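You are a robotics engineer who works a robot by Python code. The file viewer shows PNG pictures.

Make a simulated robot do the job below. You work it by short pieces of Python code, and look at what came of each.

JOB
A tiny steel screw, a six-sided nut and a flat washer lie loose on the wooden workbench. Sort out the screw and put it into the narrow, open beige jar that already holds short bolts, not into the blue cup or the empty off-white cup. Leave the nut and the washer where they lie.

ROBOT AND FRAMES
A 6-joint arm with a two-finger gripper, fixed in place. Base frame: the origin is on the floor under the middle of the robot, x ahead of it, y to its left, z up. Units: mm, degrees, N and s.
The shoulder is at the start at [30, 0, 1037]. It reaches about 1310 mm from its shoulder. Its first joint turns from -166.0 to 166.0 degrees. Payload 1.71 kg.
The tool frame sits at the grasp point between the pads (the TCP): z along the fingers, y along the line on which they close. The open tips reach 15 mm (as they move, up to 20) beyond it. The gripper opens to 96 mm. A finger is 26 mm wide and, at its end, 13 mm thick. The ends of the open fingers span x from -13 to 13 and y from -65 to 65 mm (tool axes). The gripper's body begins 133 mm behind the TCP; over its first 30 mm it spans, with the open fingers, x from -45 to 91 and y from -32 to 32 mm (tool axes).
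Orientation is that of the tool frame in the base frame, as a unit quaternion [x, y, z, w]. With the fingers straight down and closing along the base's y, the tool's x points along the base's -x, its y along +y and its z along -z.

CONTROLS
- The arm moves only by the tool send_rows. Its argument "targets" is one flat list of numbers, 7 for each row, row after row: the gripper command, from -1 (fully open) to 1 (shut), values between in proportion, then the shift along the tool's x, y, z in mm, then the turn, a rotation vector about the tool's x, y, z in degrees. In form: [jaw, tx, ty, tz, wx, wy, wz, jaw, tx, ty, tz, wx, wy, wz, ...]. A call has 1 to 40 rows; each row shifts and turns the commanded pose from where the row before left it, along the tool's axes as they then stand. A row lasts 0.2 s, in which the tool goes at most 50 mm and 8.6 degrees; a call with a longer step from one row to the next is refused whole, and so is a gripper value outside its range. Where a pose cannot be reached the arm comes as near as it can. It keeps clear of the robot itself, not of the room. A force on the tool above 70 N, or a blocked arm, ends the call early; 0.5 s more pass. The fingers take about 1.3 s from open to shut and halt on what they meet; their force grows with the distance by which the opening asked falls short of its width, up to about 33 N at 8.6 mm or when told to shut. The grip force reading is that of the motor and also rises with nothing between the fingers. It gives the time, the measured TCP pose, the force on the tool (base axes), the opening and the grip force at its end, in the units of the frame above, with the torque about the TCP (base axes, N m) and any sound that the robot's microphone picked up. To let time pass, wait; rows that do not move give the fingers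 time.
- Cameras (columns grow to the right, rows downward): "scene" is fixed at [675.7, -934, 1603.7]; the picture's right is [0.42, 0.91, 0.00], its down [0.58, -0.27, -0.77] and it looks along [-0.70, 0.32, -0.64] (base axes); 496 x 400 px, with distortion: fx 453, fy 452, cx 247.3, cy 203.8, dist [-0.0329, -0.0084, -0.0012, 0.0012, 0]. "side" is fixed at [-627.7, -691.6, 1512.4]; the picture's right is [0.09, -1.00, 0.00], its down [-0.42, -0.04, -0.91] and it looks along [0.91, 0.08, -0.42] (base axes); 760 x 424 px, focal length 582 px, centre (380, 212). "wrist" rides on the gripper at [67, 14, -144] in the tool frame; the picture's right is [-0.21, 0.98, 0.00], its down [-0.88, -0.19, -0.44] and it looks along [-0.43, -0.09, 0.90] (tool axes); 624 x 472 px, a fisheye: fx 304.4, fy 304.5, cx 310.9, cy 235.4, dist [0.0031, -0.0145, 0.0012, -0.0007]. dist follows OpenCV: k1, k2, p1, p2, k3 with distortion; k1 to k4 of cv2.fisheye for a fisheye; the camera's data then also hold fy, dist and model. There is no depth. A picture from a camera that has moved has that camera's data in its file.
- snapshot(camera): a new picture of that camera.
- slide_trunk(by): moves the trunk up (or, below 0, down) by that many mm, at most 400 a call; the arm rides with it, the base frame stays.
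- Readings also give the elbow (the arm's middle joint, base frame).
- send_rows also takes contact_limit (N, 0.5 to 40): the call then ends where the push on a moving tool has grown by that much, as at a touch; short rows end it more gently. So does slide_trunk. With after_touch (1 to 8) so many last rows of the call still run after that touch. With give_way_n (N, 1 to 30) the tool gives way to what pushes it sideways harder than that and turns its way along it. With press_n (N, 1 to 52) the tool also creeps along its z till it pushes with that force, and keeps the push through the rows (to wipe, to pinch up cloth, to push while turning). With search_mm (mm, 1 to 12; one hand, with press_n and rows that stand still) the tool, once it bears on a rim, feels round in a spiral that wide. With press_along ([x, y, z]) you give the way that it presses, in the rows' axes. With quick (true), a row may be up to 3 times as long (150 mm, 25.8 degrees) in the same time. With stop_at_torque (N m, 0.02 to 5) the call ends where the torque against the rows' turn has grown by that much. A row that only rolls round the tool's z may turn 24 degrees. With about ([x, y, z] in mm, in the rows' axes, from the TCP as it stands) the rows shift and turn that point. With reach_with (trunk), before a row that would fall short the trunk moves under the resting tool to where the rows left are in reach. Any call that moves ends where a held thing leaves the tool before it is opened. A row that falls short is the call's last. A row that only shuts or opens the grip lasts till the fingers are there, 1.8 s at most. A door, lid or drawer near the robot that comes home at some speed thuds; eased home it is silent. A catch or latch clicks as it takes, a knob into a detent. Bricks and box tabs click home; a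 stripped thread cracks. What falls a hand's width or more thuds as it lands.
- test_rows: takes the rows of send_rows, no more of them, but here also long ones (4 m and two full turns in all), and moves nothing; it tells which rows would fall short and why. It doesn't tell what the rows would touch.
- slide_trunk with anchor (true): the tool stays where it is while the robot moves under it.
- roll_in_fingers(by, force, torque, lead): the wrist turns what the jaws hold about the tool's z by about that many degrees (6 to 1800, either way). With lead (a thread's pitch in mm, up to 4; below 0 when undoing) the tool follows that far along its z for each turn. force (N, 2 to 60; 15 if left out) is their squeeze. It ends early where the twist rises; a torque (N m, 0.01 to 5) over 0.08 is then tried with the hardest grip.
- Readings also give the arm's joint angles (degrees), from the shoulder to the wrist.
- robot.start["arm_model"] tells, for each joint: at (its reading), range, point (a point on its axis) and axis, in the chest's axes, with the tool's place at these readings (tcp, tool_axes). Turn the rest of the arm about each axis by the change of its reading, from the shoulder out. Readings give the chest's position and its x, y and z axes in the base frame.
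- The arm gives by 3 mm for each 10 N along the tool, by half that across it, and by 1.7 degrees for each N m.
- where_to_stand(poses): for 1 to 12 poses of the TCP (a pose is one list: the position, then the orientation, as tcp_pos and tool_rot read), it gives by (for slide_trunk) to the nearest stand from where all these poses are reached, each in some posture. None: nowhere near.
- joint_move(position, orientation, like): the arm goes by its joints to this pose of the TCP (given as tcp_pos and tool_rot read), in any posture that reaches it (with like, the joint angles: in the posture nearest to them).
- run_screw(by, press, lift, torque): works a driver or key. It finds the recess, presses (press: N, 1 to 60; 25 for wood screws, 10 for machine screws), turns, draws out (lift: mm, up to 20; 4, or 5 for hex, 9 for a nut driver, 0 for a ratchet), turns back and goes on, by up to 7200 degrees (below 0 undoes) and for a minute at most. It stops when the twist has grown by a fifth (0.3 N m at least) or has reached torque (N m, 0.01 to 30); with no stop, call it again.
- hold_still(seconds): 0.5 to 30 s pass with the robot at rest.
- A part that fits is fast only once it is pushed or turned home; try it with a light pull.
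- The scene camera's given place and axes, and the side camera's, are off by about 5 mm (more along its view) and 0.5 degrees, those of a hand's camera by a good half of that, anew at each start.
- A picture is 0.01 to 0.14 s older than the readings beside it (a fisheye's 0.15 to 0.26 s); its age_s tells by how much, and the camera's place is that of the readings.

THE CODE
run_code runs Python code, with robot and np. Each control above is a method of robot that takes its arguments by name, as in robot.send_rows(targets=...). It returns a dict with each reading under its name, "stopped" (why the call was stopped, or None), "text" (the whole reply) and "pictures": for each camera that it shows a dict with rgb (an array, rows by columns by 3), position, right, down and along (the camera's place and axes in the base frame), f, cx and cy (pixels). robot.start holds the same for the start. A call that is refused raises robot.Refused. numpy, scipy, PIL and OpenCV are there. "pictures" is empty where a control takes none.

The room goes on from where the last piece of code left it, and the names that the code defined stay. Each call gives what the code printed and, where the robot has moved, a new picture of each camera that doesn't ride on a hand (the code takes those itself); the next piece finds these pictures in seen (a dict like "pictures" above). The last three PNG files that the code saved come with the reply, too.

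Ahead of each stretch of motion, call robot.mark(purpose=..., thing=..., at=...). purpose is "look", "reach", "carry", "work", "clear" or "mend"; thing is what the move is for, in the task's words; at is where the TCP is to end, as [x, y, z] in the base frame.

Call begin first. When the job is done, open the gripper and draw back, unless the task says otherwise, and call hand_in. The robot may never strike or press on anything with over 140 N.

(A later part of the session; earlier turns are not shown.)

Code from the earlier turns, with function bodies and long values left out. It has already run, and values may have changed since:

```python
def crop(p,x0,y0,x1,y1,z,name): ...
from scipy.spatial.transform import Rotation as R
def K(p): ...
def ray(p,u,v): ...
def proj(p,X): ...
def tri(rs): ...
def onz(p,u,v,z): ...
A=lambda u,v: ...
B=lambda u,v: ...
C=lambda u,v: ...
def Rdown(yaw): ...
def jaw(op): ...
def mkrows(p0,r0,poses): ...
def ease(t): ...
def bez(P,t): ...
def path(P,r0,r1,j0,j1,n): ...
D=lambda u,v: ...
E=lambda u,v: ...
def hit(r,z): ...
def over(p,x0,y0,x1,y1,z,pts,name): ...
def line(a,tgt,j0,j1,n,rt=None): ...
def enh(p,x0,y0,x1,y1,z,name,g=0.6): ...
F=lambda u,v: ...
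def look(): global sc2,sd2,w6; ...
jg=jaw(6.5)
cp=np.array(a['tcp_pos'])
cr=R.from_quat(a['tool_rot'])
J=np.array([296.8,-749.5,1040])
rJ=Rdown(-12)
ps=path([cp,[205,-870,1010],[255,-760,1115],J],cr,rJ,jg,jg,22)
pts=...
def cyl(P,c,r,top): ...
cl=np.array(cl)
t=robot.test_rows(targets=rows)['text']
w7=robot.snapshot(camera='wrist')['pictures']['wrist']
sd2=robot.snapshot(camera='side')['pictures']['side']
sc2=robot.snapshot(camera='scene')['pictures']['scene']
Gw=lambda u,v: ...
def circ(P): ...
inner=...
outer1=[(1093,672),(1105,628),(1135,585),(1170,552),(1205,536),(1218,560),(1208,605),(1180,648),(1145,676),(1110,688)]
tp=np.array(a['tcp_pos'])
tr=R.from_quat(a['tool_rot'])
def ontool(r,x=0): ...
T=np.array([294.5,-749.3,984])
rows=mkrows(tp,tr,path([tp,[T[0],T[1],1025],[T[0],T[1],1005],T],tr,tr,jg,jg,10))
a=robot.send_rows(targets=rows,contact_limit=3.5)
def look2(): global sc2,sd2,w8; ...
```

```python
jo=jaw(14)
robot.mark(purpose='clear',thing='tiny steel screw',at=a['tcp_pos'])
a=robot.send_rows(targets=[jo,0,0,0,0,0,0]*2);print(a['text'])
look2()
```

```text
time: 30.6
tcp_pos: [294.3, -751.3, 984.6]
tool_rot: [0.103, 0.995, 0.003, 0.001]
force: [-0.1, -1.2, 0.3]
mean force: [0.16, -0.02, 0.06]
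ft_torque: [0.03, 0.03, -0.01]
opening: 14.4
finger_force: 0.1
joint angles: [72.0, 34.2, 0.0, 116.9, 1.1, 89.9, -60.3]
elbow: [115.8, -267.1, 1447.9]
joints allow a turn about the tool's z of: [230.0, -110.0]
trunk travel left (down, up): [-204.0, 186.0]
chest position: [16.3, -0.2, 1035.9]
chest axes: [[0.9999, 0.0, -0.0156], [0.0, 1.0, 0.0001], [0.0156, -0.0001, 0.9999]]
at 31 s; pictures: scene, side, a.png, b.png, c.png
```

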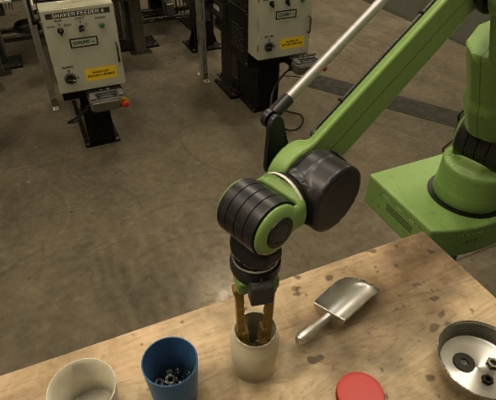

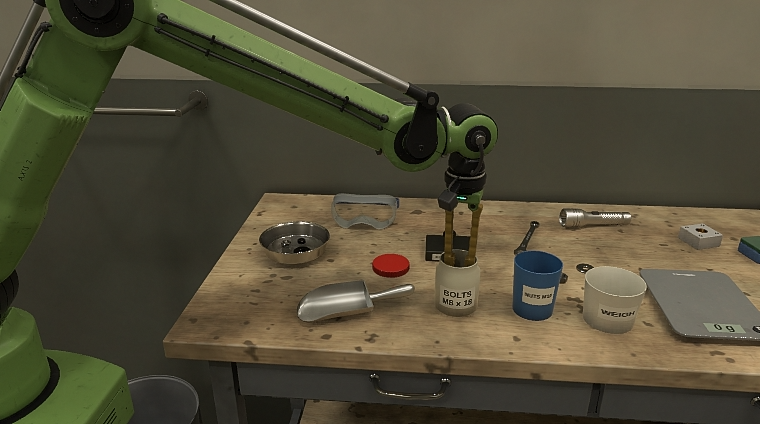

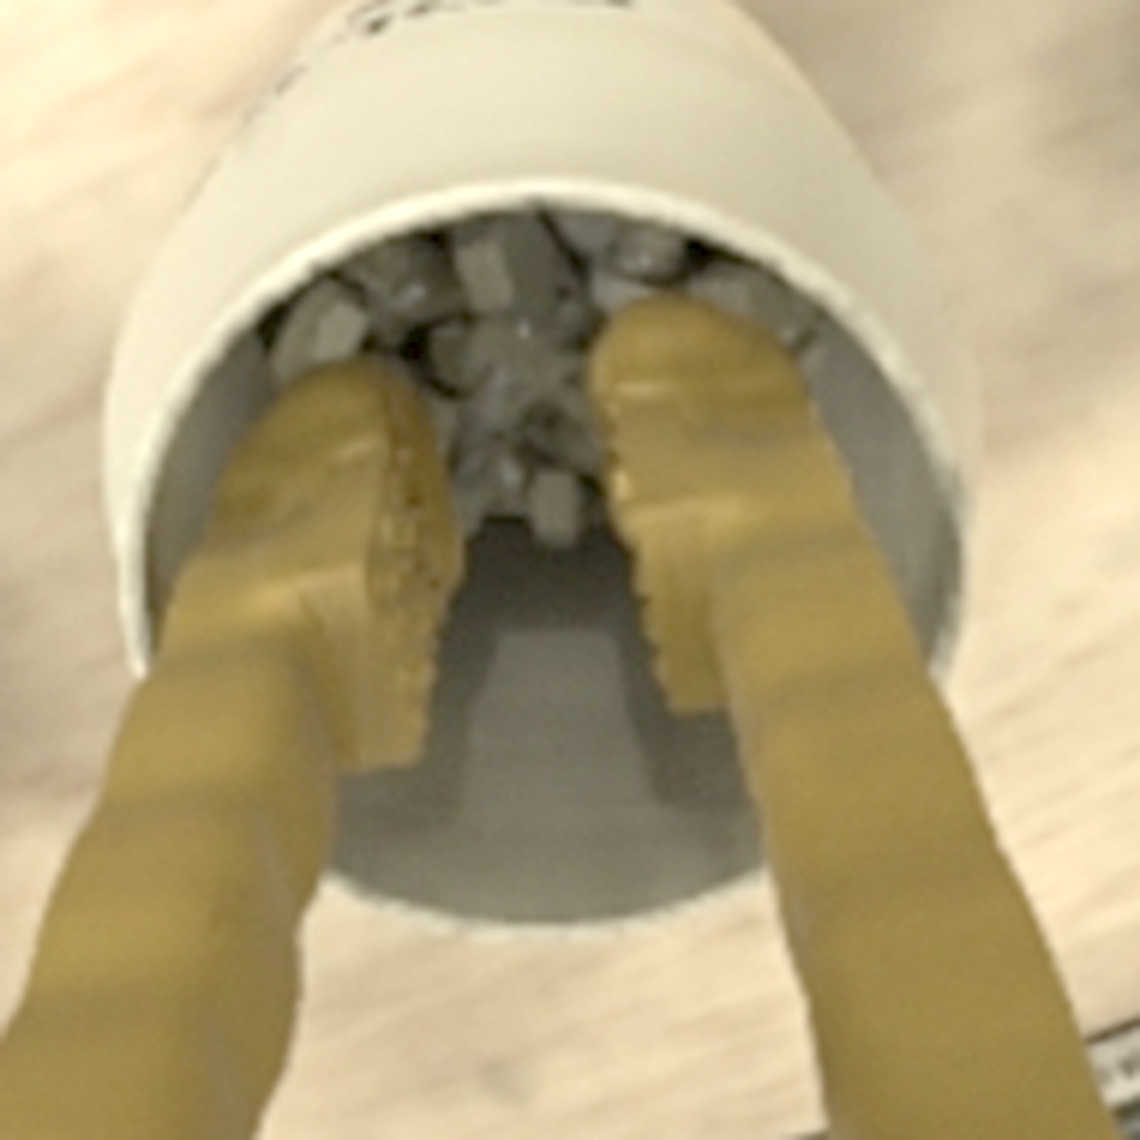

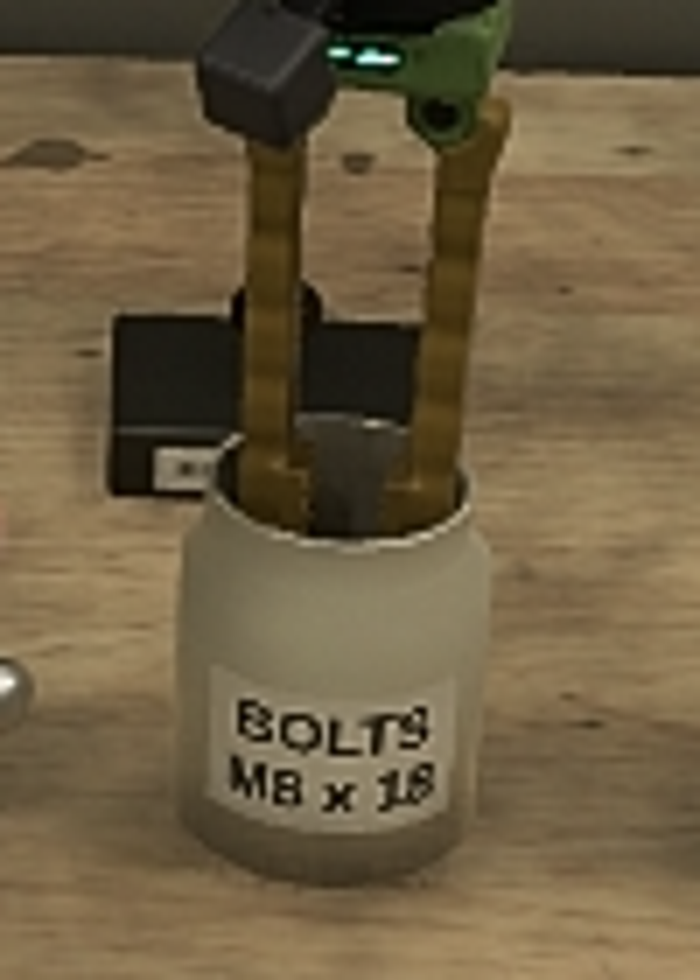

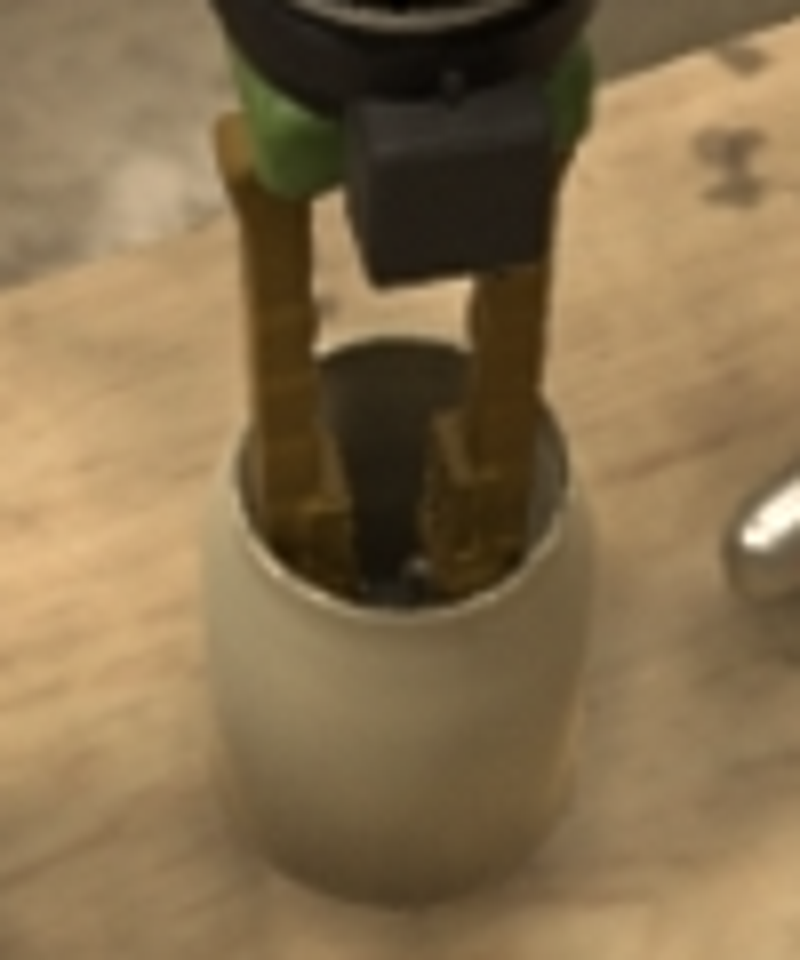

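```python
tp=np.array(a['tcp_pos']);tr=R.from_quat(a['tool_rot'])
rows=[]
for j,dz,dy in [(jo,4,.5),(jo,9,.5),(jo,14,0),(jo,18,0),(jo,22,0),(-1,24,0),(-1,22,0),(-1,18,0),(-1,12,0),(-1,7,0),(-1,3,0)]:
    rows+=[j,*tr.inv().apply([0,dy,dz]).tolist(),0,0,0]
robot.mark(purpose='clear',thing='narrow beige jar',at=[294.3,-750.3,1138])
a=robot.send_rows(targets=rows);print(a['text'])
w9=robot.snapshot(camera='wrist')['pictures']['wrist']
sd2=robot.snapshot(camera='side')['pictures']['side']
u,v=proj(w9,[293,-750,1000])[0].astype(int)
enh(w9,u-50,v-50,u+50,v+50,10,'a.png',0.6);crop(w9,0,0,624,472,2,'b.png');crop(sd2,410,220,660,380,5,'c.png')
```

```text
time: 33.6
tcp_pos: [292.9, -751.0, 1138.0]
tool_rot: [0.102, 0.995, 0.002, 0.003]
force: [0.0, 0.3, -1.2]
ft_torque: [-0.03, -0.02, -0.03]
opening: 95.8
finger_force: 0.2
joint angles: [72.2, 28.1, 0.0, 100.4, 1.2, 89.8, -60.4]
elbow: [103.8, -221.4, 1475.0]
joints allow a turn about the tool's z of: [230.0, -110.0]
trunk travel left (down, up): [-204.0, 186.0]
chest position: [16.3, -0.1, 1035.9]
chest axes: [[0.9999, 0.0, -0.0156], [0.0, 1.0, 0.0], [0.0156, 0.0, 0.9999]]
at 34 s; pictures: scene, side, a.png, b.png, c.png
```

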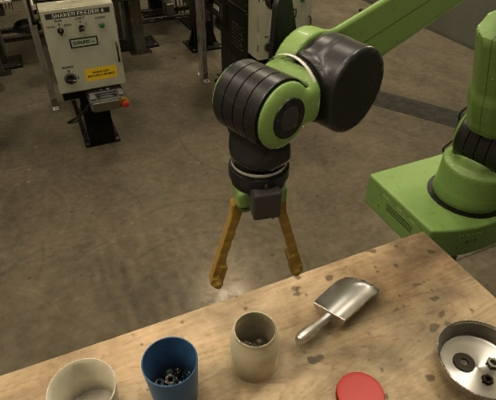

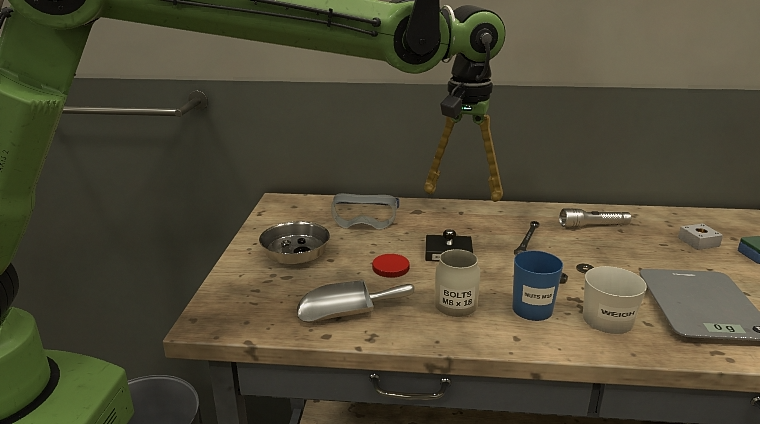

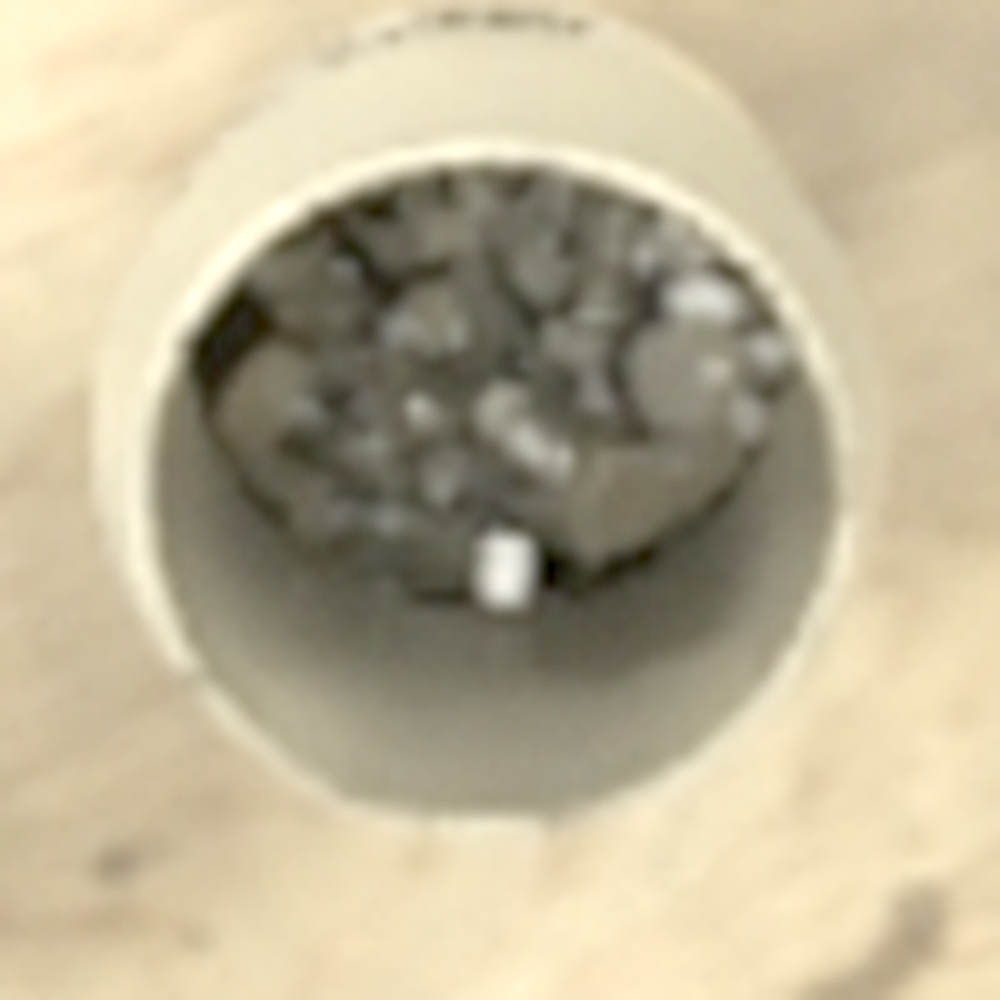

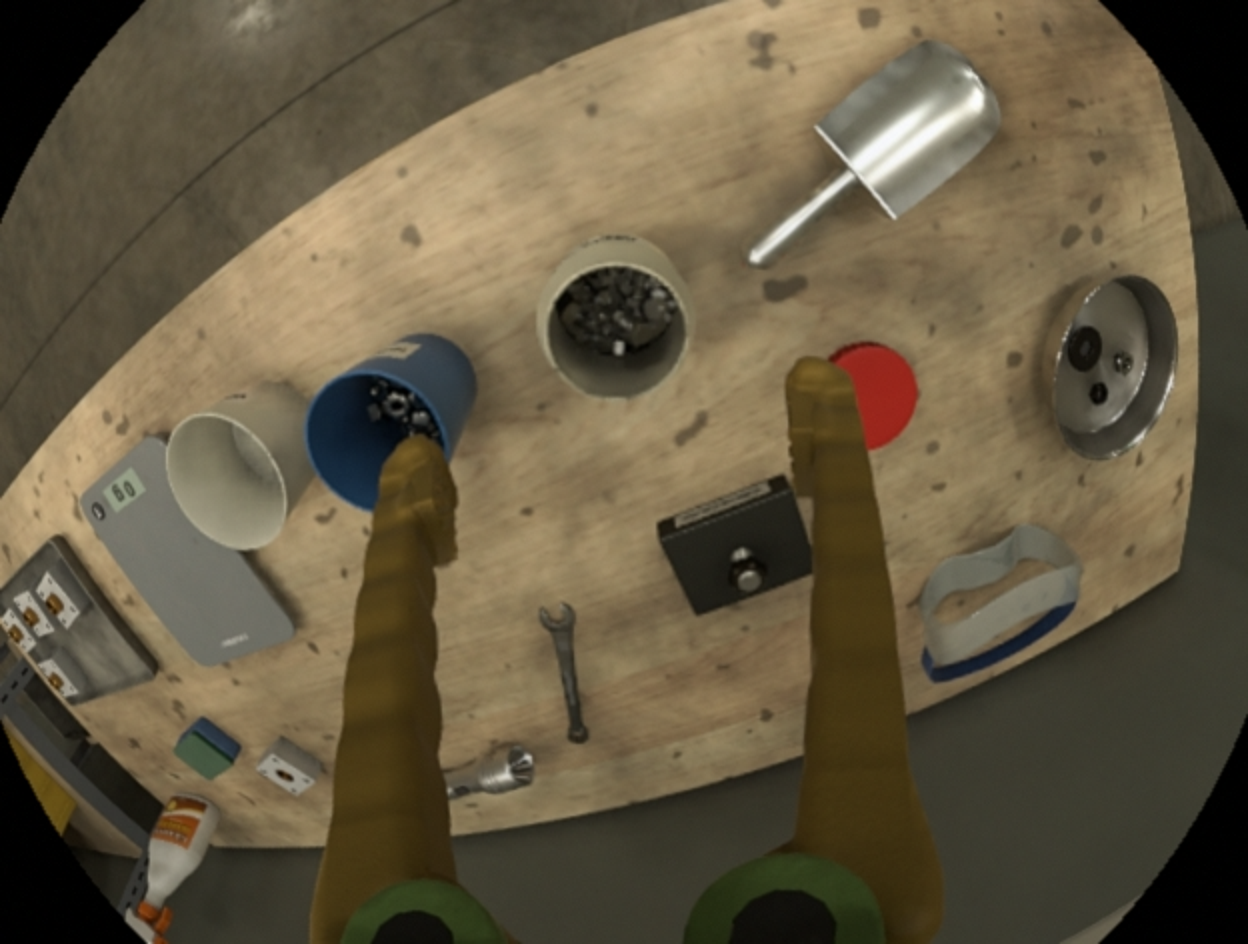

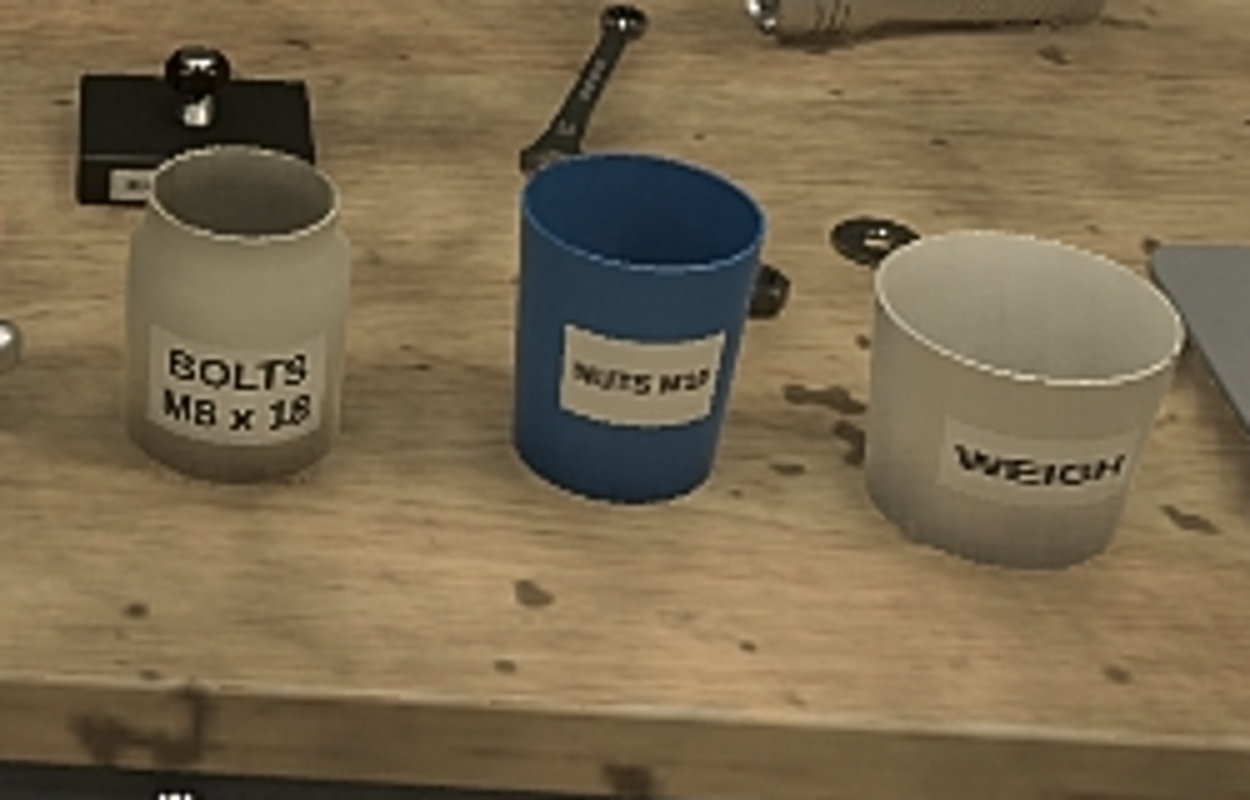

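Request:
hand_in()

```text
Handed in.
```

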